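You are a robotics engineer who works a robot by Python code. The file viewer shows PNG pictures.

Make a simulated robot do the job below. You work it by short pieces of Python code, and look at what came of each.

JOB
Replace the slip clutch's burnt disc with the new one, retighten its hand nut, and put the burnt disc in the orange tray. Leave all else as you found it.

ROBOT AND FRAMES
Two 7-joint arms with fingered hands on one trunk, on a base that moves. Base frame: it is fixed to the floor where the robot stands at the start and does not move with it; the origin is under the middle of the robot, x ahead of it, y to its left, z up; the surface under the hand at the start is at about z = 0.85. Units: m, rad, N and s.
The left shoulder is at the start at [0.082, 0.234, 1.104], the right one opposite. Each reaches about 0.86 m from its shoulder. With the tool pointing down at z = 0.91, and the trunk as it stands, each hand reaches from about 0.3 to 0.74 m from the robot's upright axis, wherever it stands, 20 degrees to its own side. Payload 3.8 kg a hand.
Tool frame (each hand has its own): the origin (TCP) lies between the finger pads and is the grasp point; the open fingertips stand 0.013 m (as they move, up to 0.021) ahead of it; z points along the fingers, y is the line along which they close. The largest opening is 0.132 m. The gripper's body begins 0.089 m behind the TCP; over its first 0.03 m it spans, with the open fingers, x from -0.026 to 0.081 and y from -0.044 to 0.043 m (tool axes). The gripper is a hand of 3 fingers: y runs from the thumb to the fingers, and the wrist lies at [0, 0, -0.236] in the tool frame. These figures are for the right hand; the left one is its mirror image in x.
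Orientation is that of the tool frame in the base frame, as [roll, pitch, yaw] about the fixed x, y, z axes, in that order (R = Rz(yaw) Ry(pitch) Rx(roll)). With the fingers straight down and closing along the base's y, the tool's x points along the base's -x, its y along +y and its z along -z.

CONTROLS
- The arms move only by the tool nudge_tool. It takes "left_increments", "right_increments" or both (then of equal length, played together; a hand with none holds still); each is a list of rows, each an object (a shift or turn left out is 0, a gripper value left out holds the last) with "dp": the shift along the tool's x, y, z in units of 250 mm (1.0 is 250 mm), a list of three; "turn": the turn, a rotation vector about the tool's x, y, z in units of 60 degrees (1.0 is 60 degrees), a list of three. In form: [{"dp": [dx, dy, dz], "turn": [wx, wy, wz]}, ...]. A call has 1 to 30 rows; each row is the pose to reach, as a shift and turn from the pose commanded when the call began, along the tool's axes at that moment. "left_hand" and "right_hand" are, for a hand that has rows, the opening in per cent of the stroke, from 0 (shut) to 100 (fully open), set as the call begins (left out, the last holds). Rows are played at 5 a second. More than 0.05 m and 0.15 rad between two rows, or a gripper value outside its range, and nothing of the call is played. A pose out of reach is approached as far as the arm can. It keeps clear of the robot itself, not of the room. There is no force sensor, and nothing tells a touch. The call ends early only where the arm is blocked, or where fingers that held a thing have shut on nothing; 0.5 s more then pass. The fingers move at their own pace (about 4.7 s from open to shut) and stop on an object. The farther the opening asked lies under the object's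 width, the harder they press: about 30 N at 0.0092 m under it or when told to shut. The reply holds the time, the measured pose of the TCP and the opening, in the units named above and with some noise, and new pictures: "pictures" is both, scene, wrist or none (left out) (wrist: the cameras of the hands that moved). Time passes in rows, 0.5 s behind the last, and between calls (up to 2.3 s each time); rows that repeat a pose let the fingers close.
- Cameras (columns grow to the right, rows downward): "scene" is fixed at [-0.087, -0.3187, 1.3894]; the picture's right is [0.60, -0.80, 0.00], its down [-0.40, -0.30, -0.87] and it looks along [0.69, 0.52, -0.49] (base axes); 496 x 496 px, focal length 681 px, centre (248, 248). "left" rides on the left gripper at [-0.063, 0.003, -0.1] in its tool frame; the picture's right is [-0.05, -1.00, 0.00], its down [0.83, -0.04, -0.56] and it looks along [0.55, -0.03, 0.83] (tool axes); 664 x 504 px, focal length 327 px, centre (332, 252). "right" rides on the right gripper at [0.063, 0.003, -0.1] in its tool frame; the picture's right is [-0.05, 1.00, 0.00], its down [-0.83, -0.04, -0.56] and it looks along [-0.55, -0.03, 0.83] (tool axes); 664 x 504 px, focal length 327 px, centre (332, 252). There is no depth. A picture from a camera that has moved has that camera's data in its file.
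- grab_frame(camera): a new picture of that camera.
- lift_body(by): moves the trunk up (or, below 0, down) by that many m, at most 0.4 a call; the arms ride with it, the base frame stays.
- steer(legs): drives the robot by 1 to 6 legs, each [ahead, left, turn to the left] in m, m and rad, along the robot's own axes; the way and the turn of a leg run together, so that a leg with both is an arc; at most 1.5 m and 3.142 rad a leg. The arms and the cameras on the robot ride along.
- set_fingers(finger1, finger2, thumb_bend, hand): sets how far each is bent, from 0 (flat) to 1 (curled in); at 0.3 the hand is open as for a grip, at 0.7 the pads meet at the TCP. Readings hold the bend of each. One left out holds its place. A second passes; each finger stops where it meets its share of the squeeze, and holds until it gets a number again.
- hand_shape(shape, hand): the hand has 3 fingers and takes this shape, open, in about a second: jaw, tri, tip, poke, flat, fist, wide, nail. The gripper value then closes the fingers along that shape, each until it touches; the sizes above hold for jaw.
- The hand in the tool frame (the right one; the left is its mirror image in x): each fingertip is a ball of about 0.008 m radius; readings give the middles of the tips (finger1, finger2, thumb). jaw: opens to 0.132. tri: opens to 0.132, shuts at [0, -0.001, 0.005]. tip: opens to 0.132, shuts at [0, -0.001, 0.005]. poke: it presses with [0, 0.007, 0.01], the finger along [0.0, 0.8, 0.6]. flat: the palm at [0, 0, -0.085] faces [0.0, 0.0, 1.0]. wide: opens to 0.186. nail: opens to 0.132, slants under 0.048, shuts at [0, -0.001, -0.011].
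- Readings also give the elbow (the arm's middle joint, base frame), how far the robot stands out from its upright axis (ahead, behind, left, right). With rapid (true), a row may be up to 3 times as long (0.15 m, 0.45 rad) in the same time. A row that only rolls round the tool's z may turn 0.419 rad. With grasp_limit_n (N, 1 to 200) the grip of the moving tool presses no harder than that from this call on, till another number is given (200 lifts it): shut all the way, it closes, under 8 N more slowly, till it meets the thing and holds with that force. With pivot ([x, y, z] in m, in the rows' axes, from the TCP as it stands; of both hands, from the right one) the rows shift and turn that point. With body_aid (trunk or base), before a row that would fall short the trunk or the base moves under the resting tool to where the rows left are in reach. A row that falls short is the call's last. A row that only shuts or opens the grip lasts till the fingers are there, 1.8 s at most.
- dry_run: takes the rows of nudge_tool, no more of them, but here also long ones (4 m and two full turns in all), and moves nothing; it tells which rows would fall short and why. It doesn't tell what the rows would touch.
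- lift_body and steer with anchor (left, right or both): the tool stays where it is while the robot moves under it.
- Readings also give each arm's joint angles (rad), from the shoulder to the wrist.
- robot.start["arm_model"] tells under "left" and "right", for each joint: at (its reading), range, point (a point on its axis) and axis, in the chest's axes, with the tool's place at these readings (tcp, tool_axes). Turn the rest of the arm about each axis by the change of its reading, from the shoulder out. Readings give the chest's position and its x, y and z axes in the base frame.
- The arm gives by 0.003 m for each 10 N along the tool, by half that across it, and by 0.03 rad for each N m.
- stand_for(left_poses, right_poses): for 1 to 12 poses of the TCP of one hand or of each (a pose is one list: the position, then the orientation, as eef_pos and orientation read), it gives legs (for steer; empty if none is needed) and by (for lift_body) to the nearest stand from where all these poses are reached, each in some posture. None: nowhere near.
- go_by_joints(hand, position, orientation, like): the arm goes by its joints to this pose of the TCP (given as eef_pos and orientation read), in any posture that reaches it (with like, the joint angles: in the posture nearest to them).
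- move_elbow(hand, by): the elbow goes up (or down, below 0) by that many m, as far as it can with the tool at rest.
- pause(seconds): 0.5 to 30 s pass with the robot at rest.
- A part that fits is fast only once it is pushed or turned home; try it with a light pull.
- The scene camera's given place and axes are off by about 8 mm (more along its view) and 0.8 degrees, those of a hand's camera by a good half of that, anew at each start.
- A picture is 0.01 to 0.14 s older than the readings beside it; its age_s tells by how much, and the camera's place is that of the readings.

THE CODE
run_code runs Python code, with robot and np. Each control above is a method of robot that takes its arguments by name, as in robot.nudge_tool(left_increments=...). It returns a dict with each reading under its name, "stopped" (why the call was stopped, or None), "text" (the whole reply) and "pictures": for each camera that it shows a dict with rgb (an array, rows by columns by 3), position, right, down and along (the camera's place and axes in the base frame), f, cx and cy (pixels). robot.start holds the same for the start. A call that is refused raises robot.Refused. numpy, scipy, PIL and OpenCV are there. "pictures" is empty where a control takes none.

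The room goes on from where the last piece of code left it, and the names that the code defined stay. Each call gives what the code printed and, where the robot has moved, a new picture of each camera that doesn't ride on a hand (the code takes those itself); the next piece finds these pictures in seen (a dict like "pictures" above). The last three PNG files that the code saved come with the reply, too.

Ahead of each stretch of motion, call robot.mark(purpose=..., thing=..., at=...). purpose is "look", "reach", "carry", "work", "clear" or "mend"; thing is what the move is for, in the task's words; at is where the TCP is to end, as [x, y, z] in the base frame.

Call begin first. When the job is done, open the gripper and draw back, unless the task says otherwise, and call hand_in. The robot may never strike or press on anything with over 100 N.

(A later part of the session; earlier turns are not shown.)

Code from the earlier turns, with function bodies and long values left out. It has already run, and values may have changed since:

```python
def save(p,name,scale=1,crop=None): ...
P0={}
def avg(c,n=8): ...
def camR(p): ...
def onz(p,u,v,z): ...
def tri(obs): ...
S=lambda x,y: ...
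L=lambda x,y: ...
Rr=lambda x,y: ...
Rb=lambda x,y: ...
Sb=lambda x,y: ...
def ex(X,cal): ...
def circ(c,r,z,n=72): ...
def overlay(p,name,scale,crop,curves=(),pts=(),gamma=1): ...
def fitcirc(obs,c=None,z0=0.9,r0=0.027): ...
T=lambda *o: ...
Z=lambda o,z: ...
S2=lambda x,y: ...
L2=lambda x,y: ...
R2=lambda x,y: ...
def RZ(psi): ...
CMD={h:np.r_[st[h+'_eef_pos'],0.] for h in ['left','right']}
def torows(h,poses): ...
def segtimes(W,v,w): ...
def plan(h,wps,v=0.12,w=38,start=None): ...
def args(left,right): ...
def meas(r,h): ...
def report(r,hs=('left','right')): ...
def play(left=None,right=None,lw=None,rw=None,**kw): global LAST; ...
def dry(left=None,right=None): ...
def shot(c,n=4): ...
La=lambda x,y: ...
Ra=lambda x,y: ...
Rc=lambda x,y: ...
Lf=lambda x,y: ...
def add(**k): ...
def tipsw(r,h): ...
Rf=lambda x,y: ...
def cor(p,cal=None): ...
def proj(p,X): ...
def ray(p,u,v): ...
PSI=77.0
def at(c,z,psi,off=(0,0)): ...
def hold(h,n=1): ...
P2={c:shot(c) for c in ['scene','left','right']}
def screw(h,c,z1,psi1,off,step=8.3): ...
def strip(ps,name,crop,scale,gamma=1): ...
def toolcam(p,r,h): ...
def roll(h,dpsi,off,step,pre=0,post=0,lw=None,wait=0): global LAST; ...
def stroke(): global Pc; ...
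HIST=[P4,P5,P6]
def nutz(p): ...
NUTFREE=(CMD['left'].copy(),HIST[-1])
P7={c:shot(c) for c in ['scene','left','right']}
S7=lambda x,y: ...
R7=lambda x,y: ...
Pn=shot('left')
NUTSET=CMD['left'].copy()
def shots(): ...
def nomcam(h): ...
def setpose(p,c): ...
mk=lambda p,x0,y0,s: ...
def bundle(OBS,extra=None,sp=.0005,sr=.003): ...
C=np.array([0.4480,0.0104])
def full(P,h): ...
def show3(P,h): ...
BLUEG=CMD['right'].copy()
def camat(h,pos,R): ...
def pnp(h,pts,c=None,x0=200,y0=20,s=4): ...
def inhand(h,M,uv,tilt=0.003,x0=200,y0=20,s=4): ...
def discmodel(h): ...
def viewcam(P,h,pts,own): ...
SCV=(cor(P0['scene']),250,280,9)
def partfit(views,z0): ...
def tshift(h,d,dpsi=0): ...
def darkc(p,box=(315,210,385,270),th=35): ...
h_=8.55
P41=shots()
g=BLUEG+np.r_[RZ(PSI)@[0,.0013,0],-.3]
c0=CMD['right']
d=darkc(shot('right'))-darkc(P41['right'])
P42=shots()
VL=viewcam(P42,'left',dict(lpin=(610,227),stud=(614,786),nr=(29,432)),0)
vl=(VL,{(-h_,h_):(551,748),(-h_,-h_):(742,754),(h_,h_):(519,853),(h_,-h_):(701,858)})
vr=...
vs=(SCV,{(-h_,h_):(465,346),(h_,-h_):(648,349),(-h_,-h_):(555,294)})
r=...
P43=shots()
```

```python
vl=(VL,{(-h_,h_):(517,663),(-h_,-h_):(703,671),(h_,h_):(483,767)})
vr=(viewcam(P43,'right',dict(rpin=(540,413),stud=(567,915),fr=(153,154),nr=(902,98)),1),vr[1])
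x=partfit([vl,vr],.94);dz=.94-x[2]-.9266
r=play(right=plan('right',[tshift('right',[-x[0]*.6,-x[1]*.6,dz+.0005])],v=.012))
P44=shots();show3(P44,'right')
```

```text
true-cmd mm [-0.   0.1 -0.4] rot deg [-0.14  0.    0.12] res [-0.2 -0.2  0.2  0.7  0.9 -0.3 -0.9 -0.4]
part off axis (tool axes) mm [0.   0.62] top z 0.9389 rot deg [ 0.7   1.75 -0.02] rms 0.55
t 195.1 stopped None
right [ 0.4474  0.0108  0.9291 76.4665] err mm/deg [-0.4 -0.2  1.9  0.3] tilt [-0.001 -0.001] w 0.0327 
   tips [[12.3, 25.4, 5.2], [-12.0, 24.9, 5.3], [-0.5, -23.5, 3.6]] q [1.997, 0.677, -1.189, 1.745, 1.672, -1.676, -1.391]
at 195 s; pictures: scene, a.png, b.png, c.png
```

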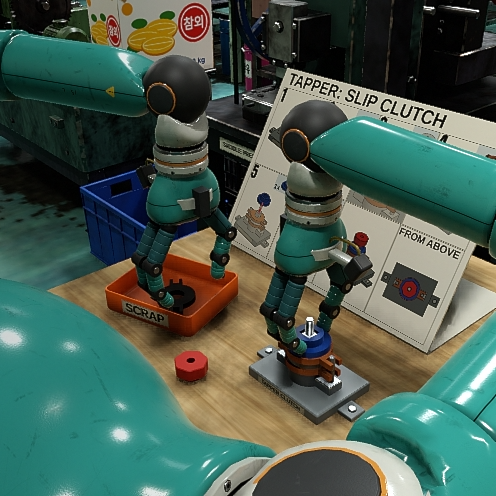

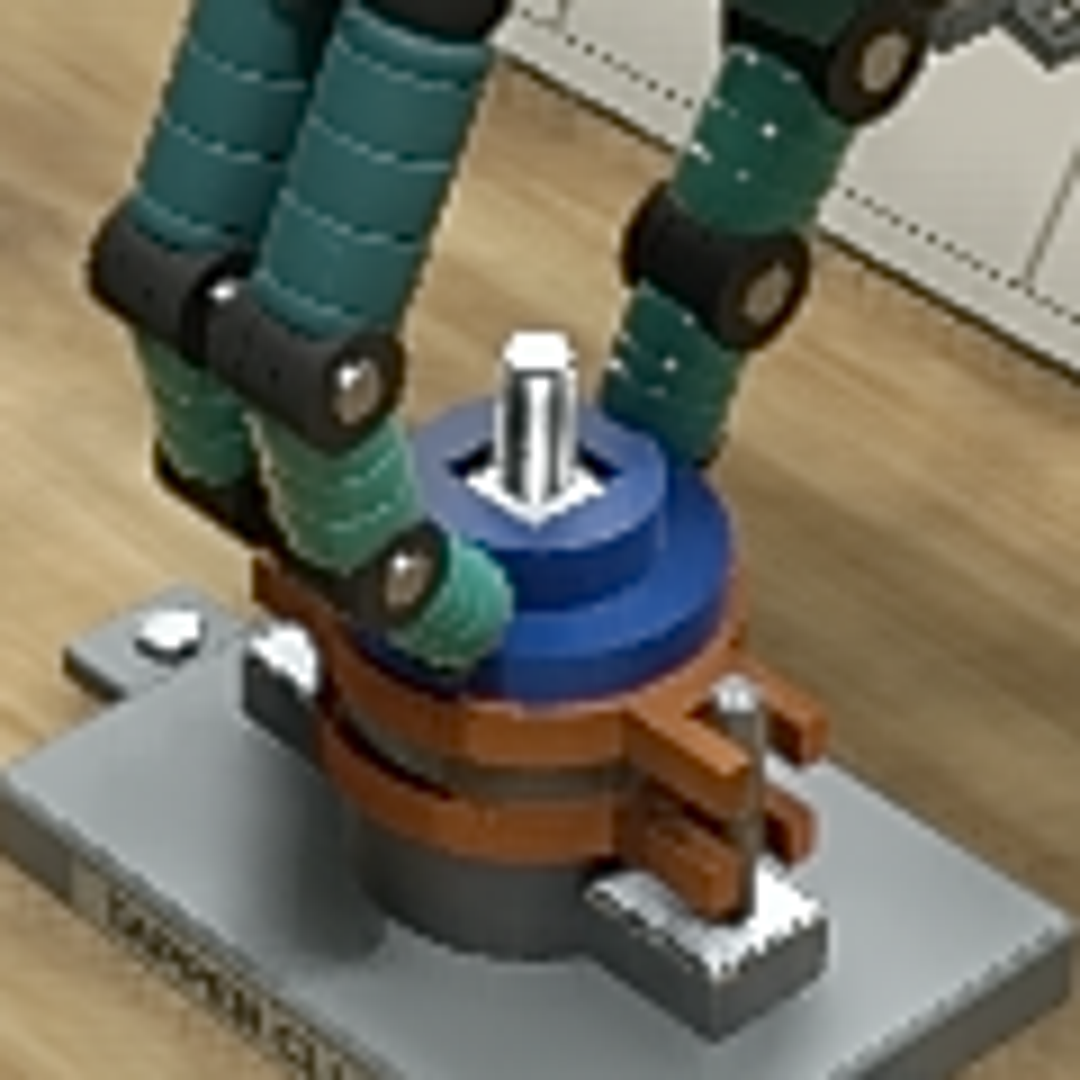

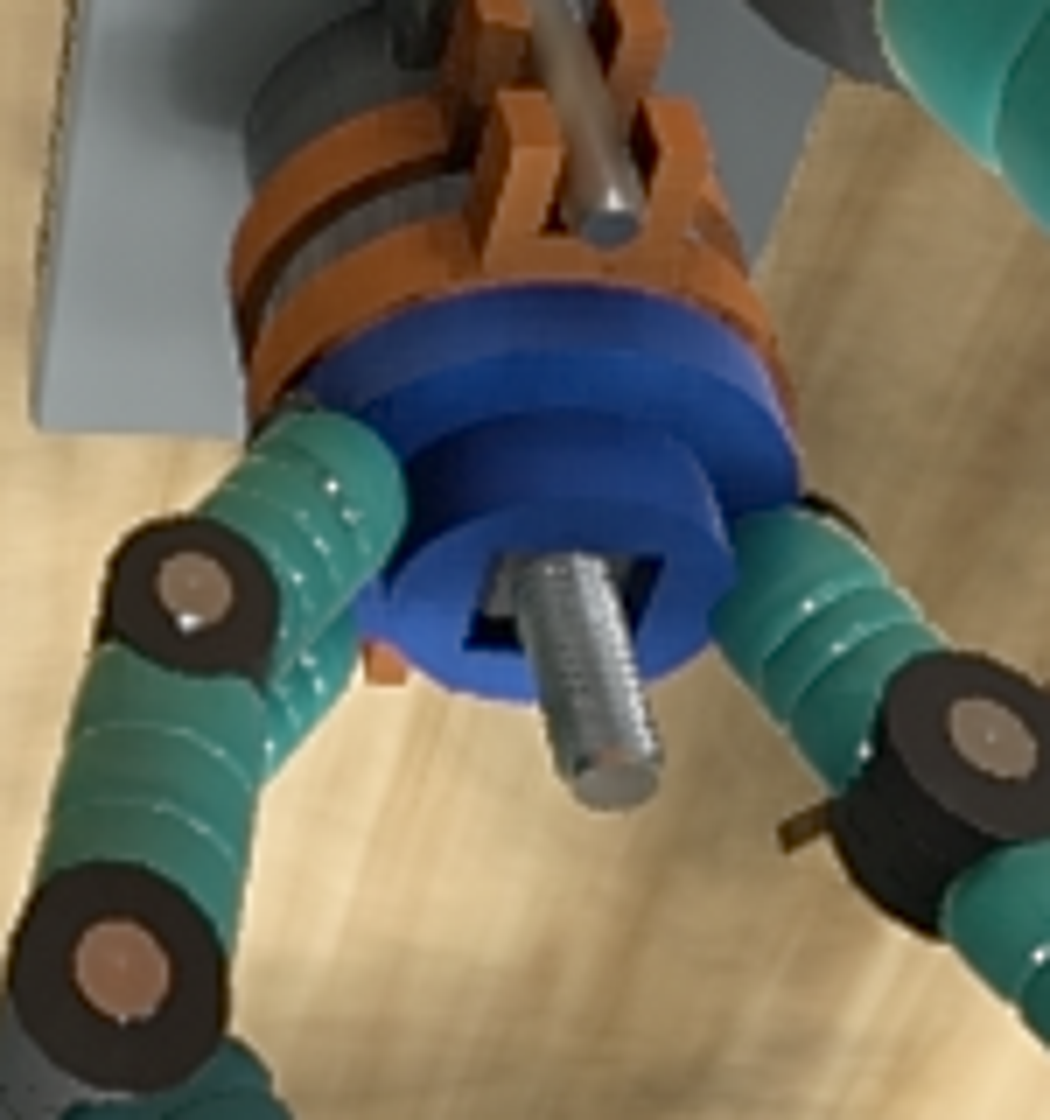

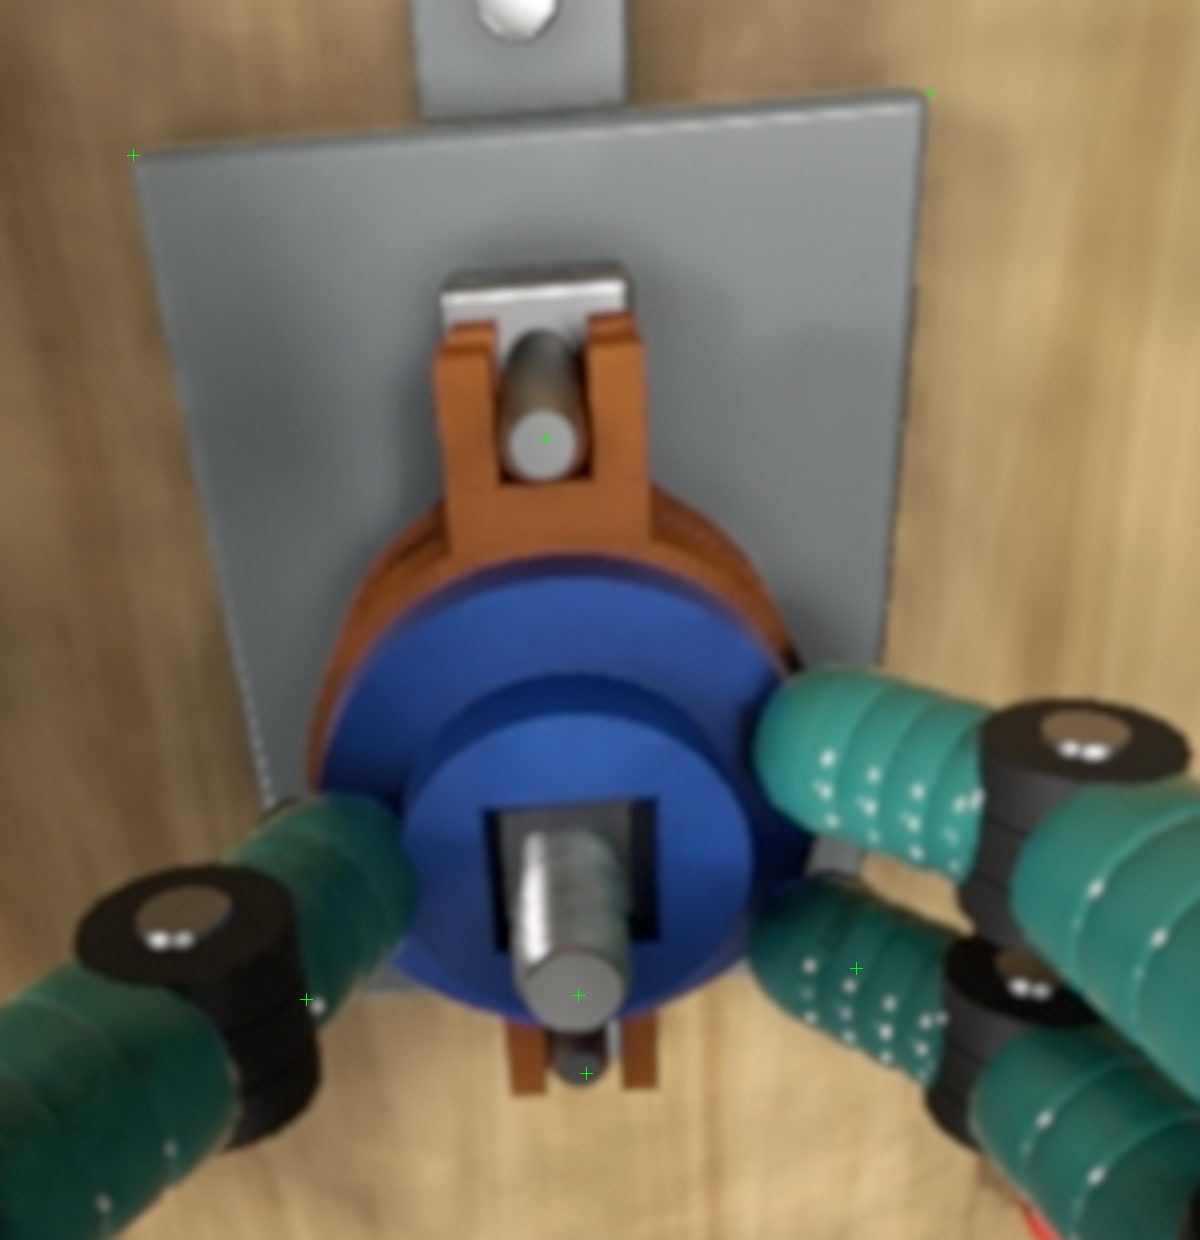

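```python
robot.mark(purpose='clear',thing='blue pressure plate',at=[.41,-.18,.99])
r=play(right=np.vstack([hold('right',3),plan('right',[[*CMD['right'][:2],.96,PSI],[.441,-.03,.978,PSI],[.41,-.18,.99,PSI]],v=[.06,.1,.14])]),rw=0.132)
robot.mark(purpose='reach',thing='hand nut',at=list(NUTSET[:3]))
r=play(plan('left',[[*NUTSET[:2],.90,PSI],NUTSET+[0,0,.0003,0]],v=[.1,.05]),lw=0.056)
P45=shots()
strip([Pn,P45['left']],'c.png',(225,150,450,330),4,.8)
strip([P7['scene'],P45['scene']],'a.png',(265,310,355,400),9,.7)
```

```text
t 199.3 stopped None
right [ 0.4093 -0.1802  0.9915 76.8677] err mm/deg [-0.7 -0.2  1.5 -0.1] tilt [-0.     0.002] w 0.1314 
   tips [[11.4, 73.9, 5.0], [-12.0, 74.3, 4.6], [0.3, -76.1, 4.0]] q [1.895, 1.288, -0.99, 2.121, 1.887, -1.761, -1.59]
t 201.4 stopped None
left [ 0.378   0.1351  0.8678 76.9821] err mm/deg [ 1.7  0.4  0.3 -0. ] tilt [-0.002 -0.001] w 0.0557 
   tips [[-12.1, 36.1, 4.9], [12.3, 35.4, 6.2], [-0.1, -36.9, 4.0]] q [2.011, 1.183, -1.491, 2.288, -1.48, 1.361, 1.302]
at 201 s; pictures: scene, c.png, a.png
```

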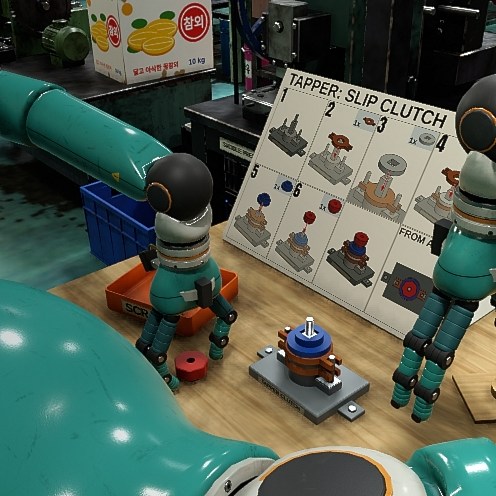

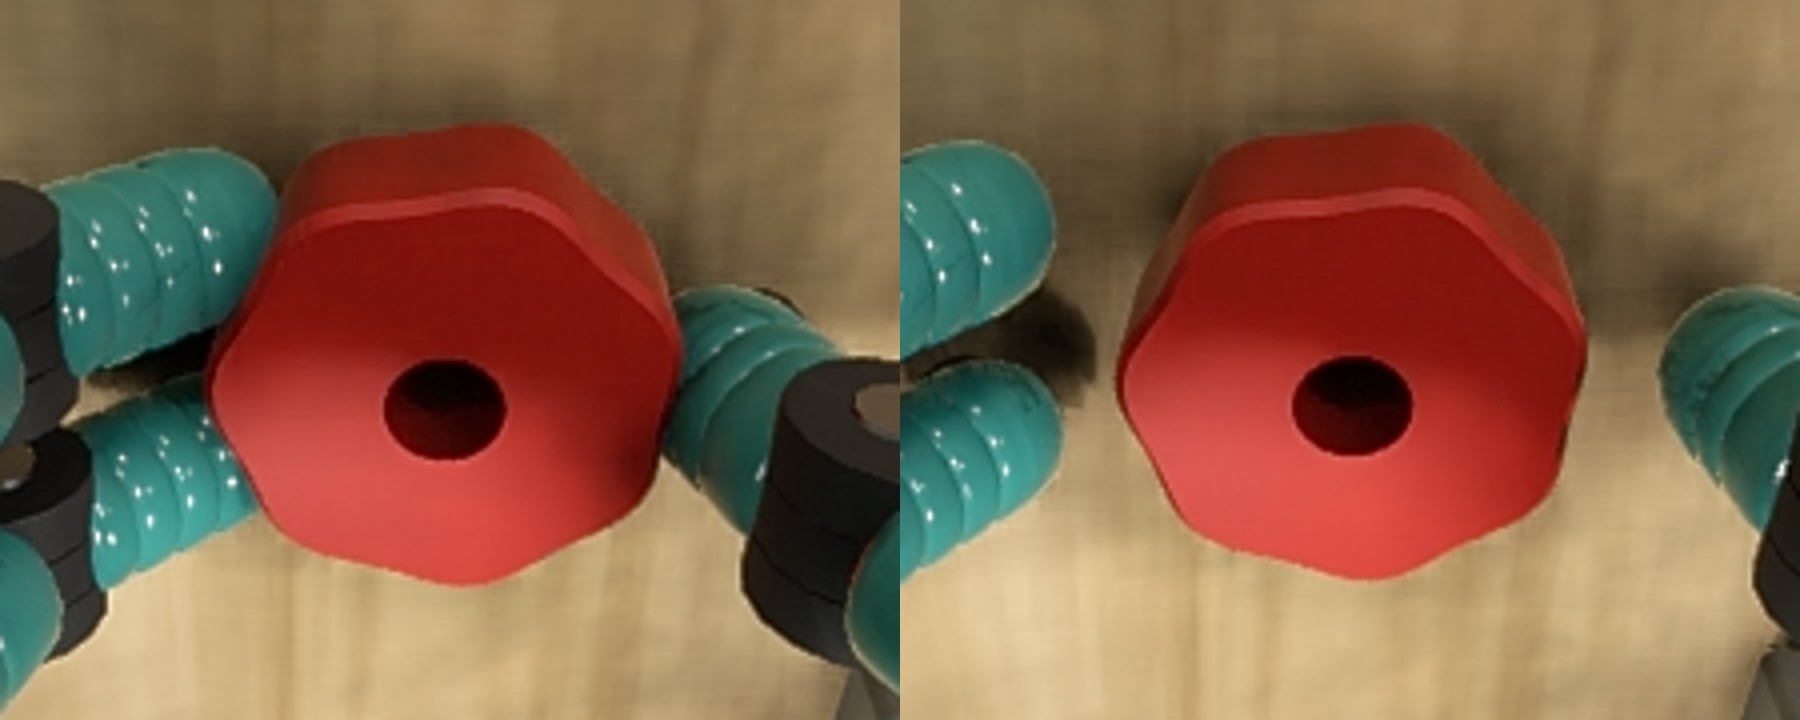

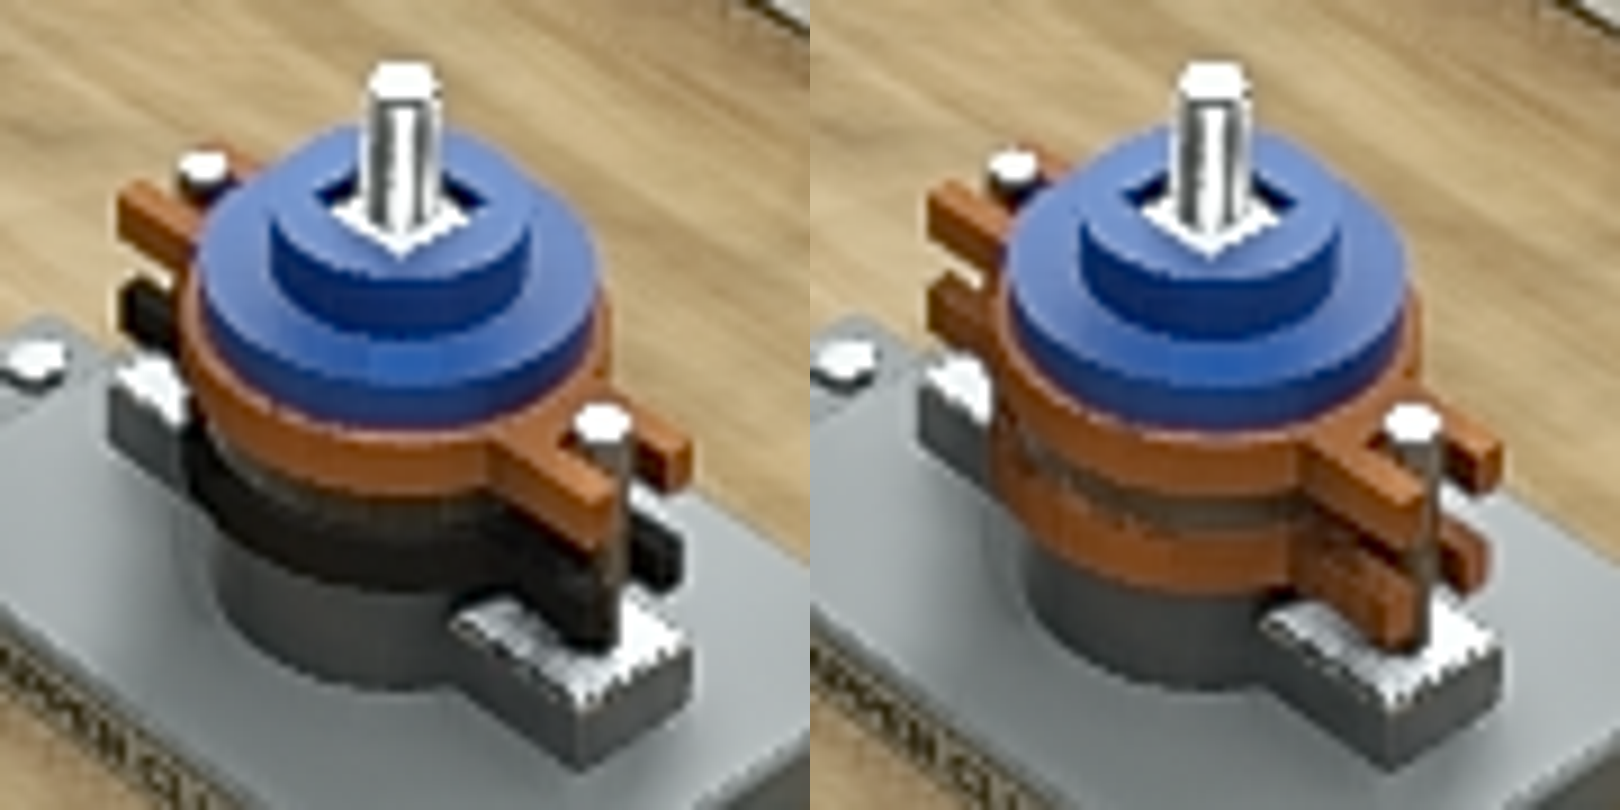

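```python
r=play(hold('left'),lw=0,grasp_limit_n=200)
assert .030<r['left_width']<.037
g=at(C,.9655,152.6,(0,.0016))-[.0005,0,0,0];c0=CMD['left'];print(g,NUTFREE[0])
robot.mark(purpose='carry',thing='hand nut',at=[*g[:2],.949])
r=play(plan('left',[[*c0[:2],.885,PSI],[.39,.11,.95,100],[.432,.04,.984,138],[*g[:2],.982,152.6],g],v=[.06,.11,.11,.08,.03]))
P46=shots();show3(P46,'left')
```

```text
t 203.0 stopped None
left [ 0.3781  0.1352  0.868  76.9821] err mm/deg [ 1.8  0.5  0.5 -0. ] tilt [-0.002 -0.001] w 0.0324 
   tips [[-11.1, 23.8, 4.8], [11.1, 24.4, 5.0], [0.1, -24.6, 2.7]] q [2.011, 1.185, -1.491, 2.288, -1.482, 1.36, 1.302]
[  0.4482   0.0118   0.9655 152.6   ] [  0.4487   0.0118   0.9525 152.6   ]
t 207.0 stopped None
left [  0.4505   0.0104   0.9649 152.6699] err mm/deg [ 2.3 -1.4 -0.6  0.1] tilt [-0.002 -0.004] w 0.0324 
   tips [[-11.1, 23.8, 4.8], [11.1, 24.4, 5.0], [0.1, -24.6, 2.7]] q [2.32, 0.815, -1.525, 1.766, -1.197, 1.443, 2.503]
at 207 s; pictures: scene, a.png, b.png, c.png
```

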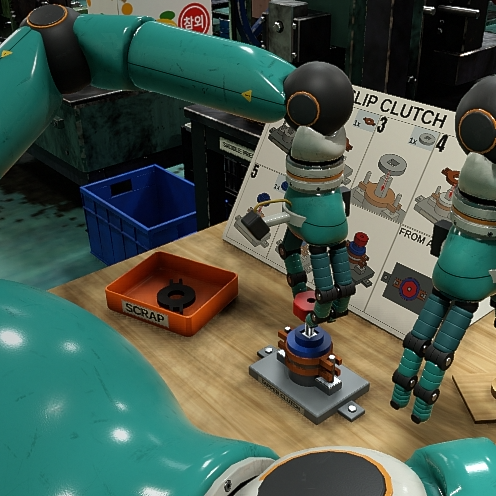

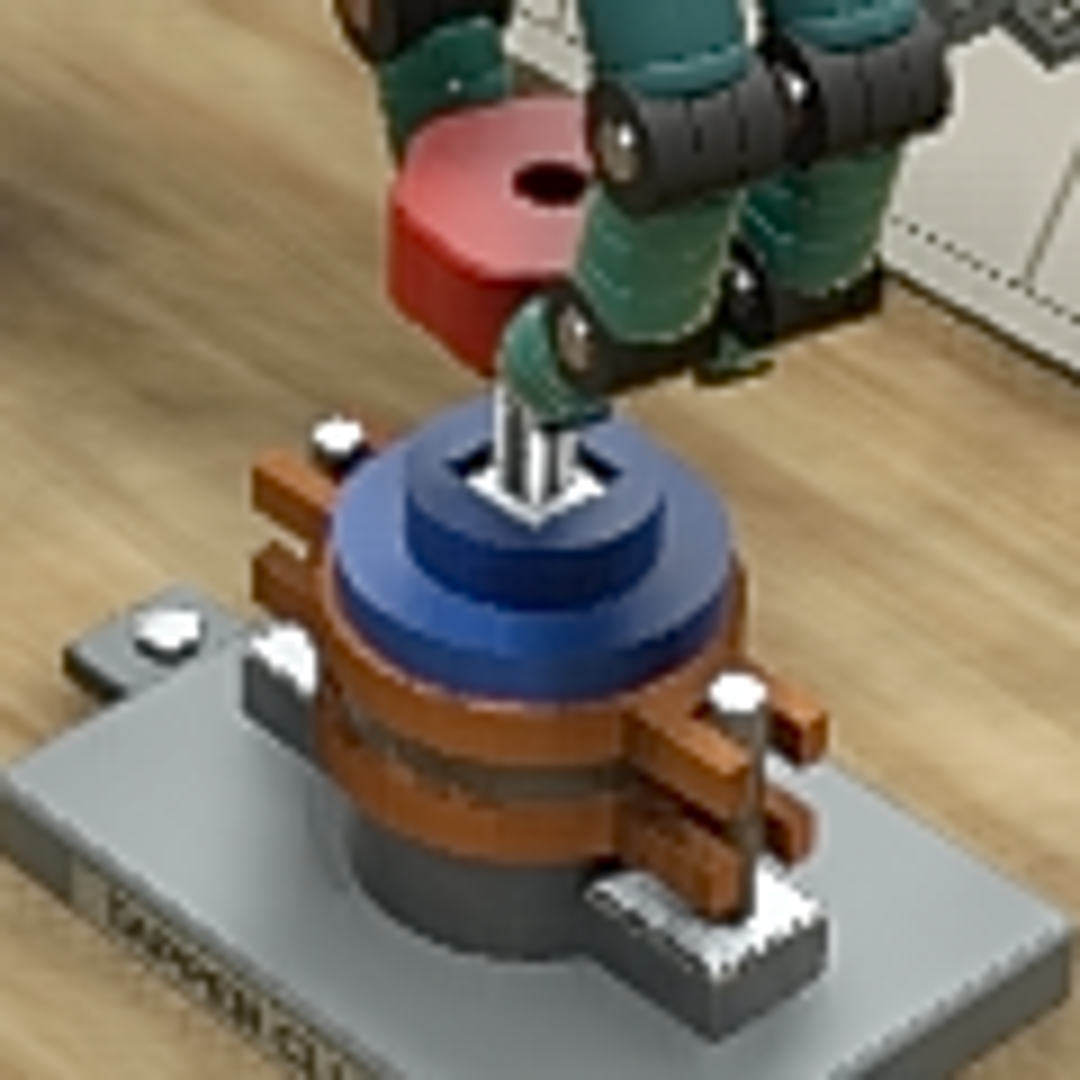

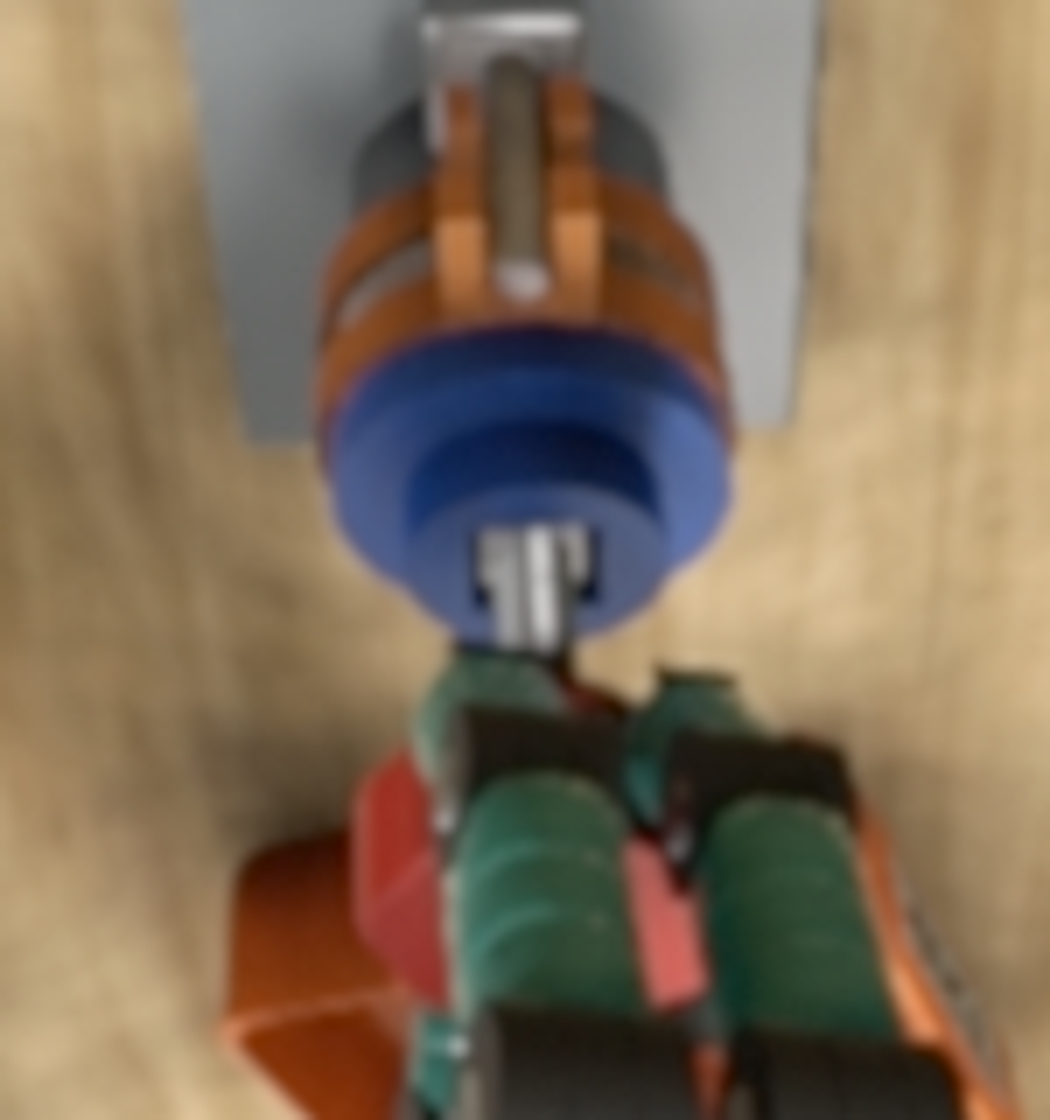

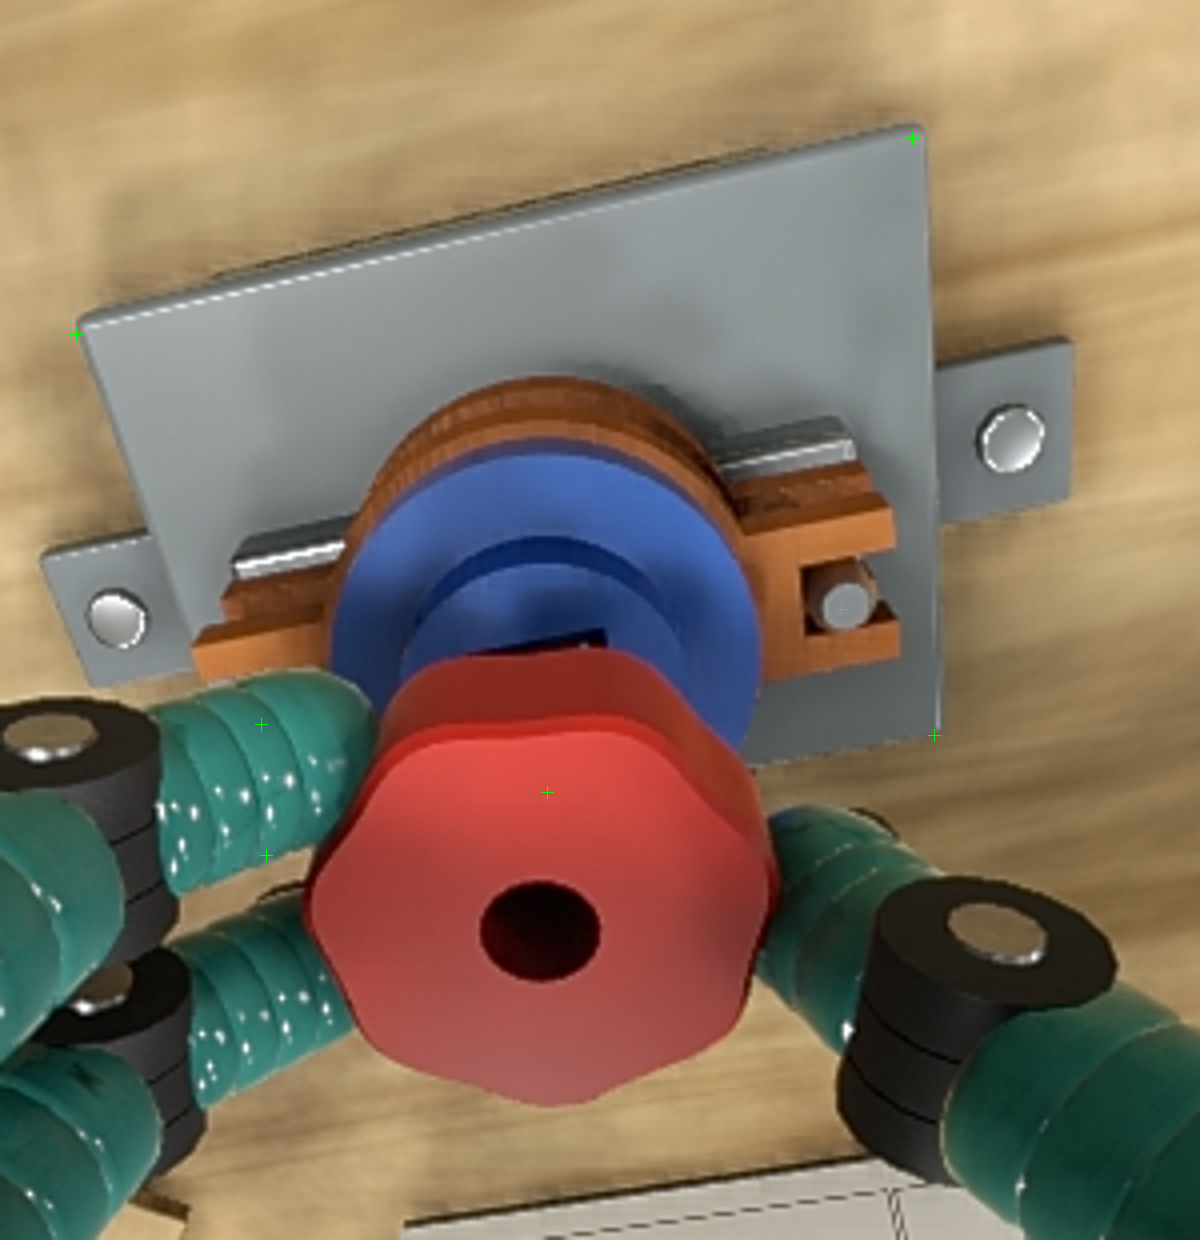

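```python
q=camat('left',*pnp('left',dict(lpin=(846,606),lbolt=(1011,439),rbolt=(116,620),nl=(925,131),nr=(78,329),fl=(942,731),ltn=(1075,344),ltf=(1073,497),rtn=(39,558))))
def off(w): print('off mm',np.round((w[0][:2]-C)*1000,2),'z',w[0][2].round(4),w[1]);return w[0]
wn=off(tri([(q,200+541/4,20+932/4),(SCV[0],250+552/9,280+182/9)]))
q=camat('left',*pnp('left',dict(lpin=(796,389),lbolt=(922,251),rbolt=(215,395),nl=(857,8),nr=(182,164),fl=(865,481),ltn=(972,177),ltf=(969,298),rtn=(154,345)),NUTFREE[0],150,50,3))
w=off(tri([(q,150+557/3,50+608/3),(SCV[0],282+(1267-1008)/9,290+165/9)]))
q=camat('left',*pnp('left',dict(lpin=(803,408),lbolt=(931,265),rbolt=(216,410),nl=(863,21),nr=(181,176),fl=(873,497),ltn=(981,189),ltf=(978,312),rtn=(154,360)),NUTFREE[0]-[0,0,.004,0],150,50,3))
w=off(tri([(q,150+558/3,50+605/3),(SCV[0],282+(1263-1008)/9,290+205/9)]))
```

```text
true-cmd mm [ 0.9 -0.6 -0.2] rot deg [-0.31 -0.09  0.12] res [ 0.6  0.1  0.4  0.4 -0.   0.5 -0.7 -0.3  0.4 -0.8 -0.1  0.4 -0.5 -0.5 -0.2  0.1  0.1  0.3]
off mm [-0.12 -0.86] z 0.9718 [array([-0.1,  0.5]), array([-0.1,  0.1])]
true-cmd mm [ 1.3 -0.2  0.6] rot deg [-0.07 -0.16  0.2 ] res [ 0.3  0.1  0.4  0.7  0.   0.  -1.  -0.2  0.3 -0.5  0.2  0.2 -0.2 -0.4  0.1 -0.1  0.   0.3]
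off mm [ 0.29 -0.2 ] z 0.9603 [array([-0.1,  0.6]), array([-0.1,  0.1])]
true-cmd mm [-0.2  0.1  0.9] rot deg [-0.18  0.04  0.12] res [ 0.4  0.1  0.1  0.6 -0.3 -0.1 -0.4 -0.4  0.4  0.2 -0.1 -0.1 -0.2 -0.1  0.  -0.2 -0.1  0. ]
off mm [-0.3 -0.2] z 0.9545 [array([-0. ,  0.4]), array([-0.1,  0.1])]
at 207 s; pictures: none, as the robot has not moved
```

```python
c0=CMD['left']
r=play(plan('left',[c0+[-.0001,.0006,-.002,0],c0+[-.0001,.0006,-.0085,0]],v=[.005,.009]))
P47=shots();show3(P47,'left');print(nutz(P47['scene']),nutz(P46['scene']),nutz(P2['scene']),nutz(P0['scene']),[nutz(h['scene']) for h in HIST])
```

```text
t 208.7 stopped None
left [  0.4498   0.0118   0.9579 152.6699] err mm/deg [ 1.7 -0.6  0.9  0.1] tilt [-0.002 -0.004] w 0.0323 
   tips [[-11.1, 23.8, 4.8], [11.1, 24.4, 5.0], [0.1, -24.6, 2.7]] q [2.309, 0.817, -1.531, 1.777, -1.208, 1.431, 2.506]
0.9643 0.9713 0.9488 0.9488 [np.float64(0.9509), np.float64(0.9518), np.float64(0.9529), np.float64(0.9541), np.float64(0.96)]
at 209 s; pictures: scene, a.png, b.png, c.png
```

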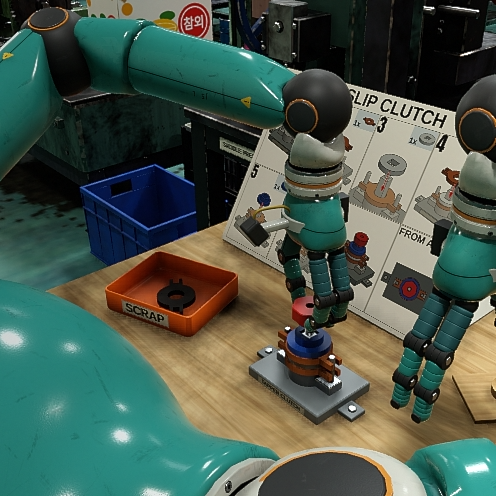

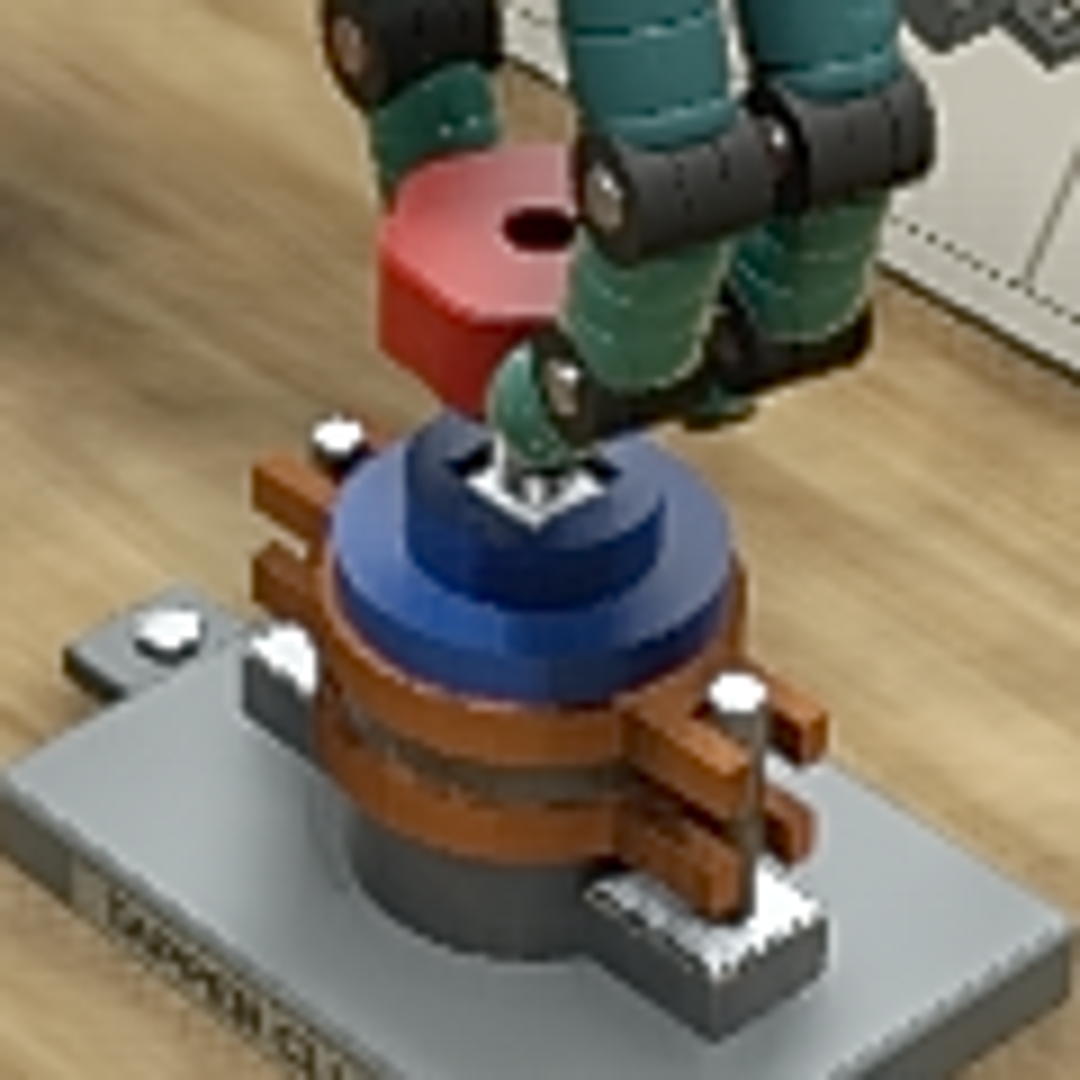

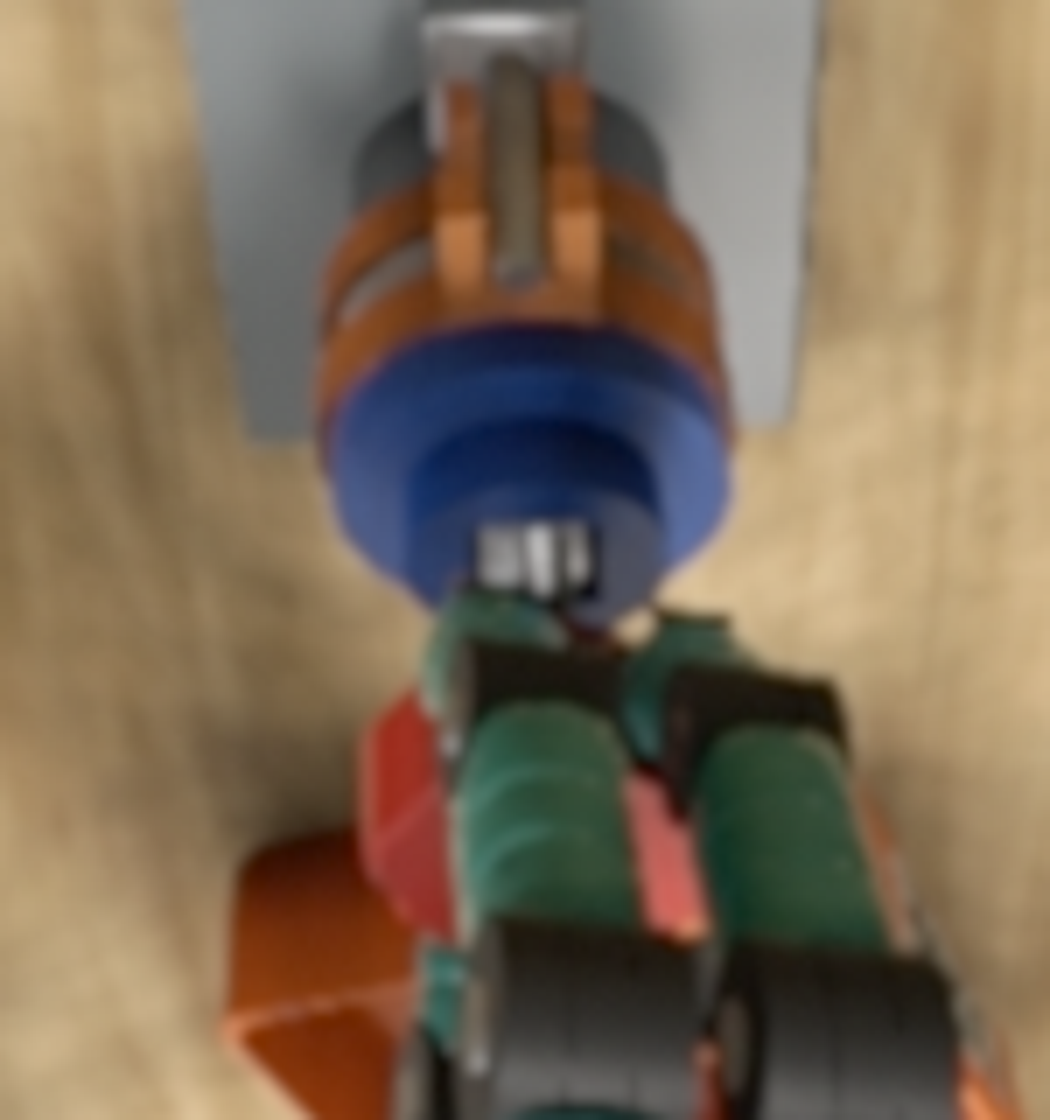

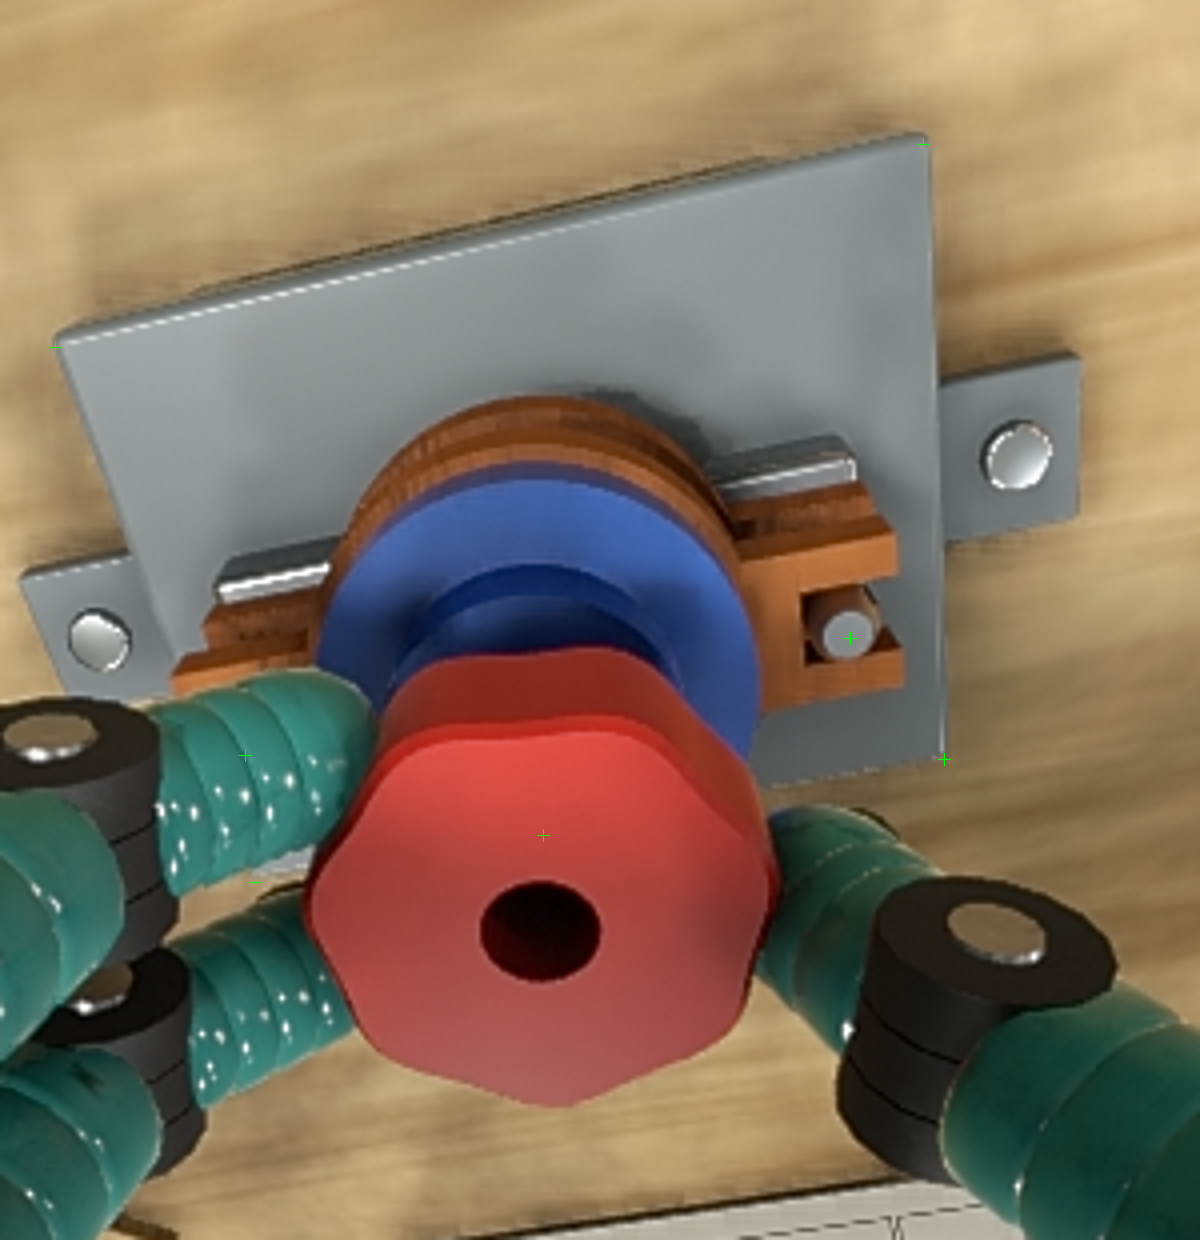

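```python
OFFN=(0,.0016);CN=np.array([.4479,.0106])
g=at(CN,.9465,152.6,OFFN);print(g,CMD['left'])
robot.mark(purpose='work',thing='hand nut',at=list(at(CN,.9455,-156,OFFN)[:3]))
r=play(plan('left',[g],v=.012))
P48=shots();z=nutz(P48['scene']);print('nut z',z)
assert z<.9565
r=roll('left',-308.6,OFFN,13,pre=-0.0008)
P49=shots();print('nut z',nutz(P49['scene']))
strip([P48['scene'],P49['scene'],P2['scene']],'a.png',(282,290,338,365),9,.7)
strip([P49['left'],P2['left']],'c.png',(235,120,440,320),4,.7)
```

```text
[  0.4486   0.012    0.9465 152.6   ] [  0.4481   0.0124   0.957  152.6   ]
t 210.3 stopped None
left [  0.4495   0.0128   0.9484 152.7845] err mm/deg [0.9 0.8 1.9 0.2] tilt [-0.003 -0.005] w 0.0324 
   tips [[-11.1, 23.8, 4.8], [11.1, 24.4, 5.0], [-0.3, -23.8, 3.7]] q [2.293, 0.813, -1.538, 1.784, -1.223, 1.414, 2.513]
nut z 0.955
t 215.9 stopped None
left [   0.4474    0.0118    0.9484 -155.9931] err mm/deg [ 0.2 -0.3  2.7  0. ] tilt [-0.     0.001] w 0.0324 
   tips [[-11.1, 23.8, 4.8], [12.2, 22.9, 5.0], [-0.3, -23.8, 3.7]] q [1.997, 0.742, -1.152, 1.784, -1.442, 1.71, -2.796]
nut z 0.9536
at 216 s; pictures: scene, a.png, c.png
```

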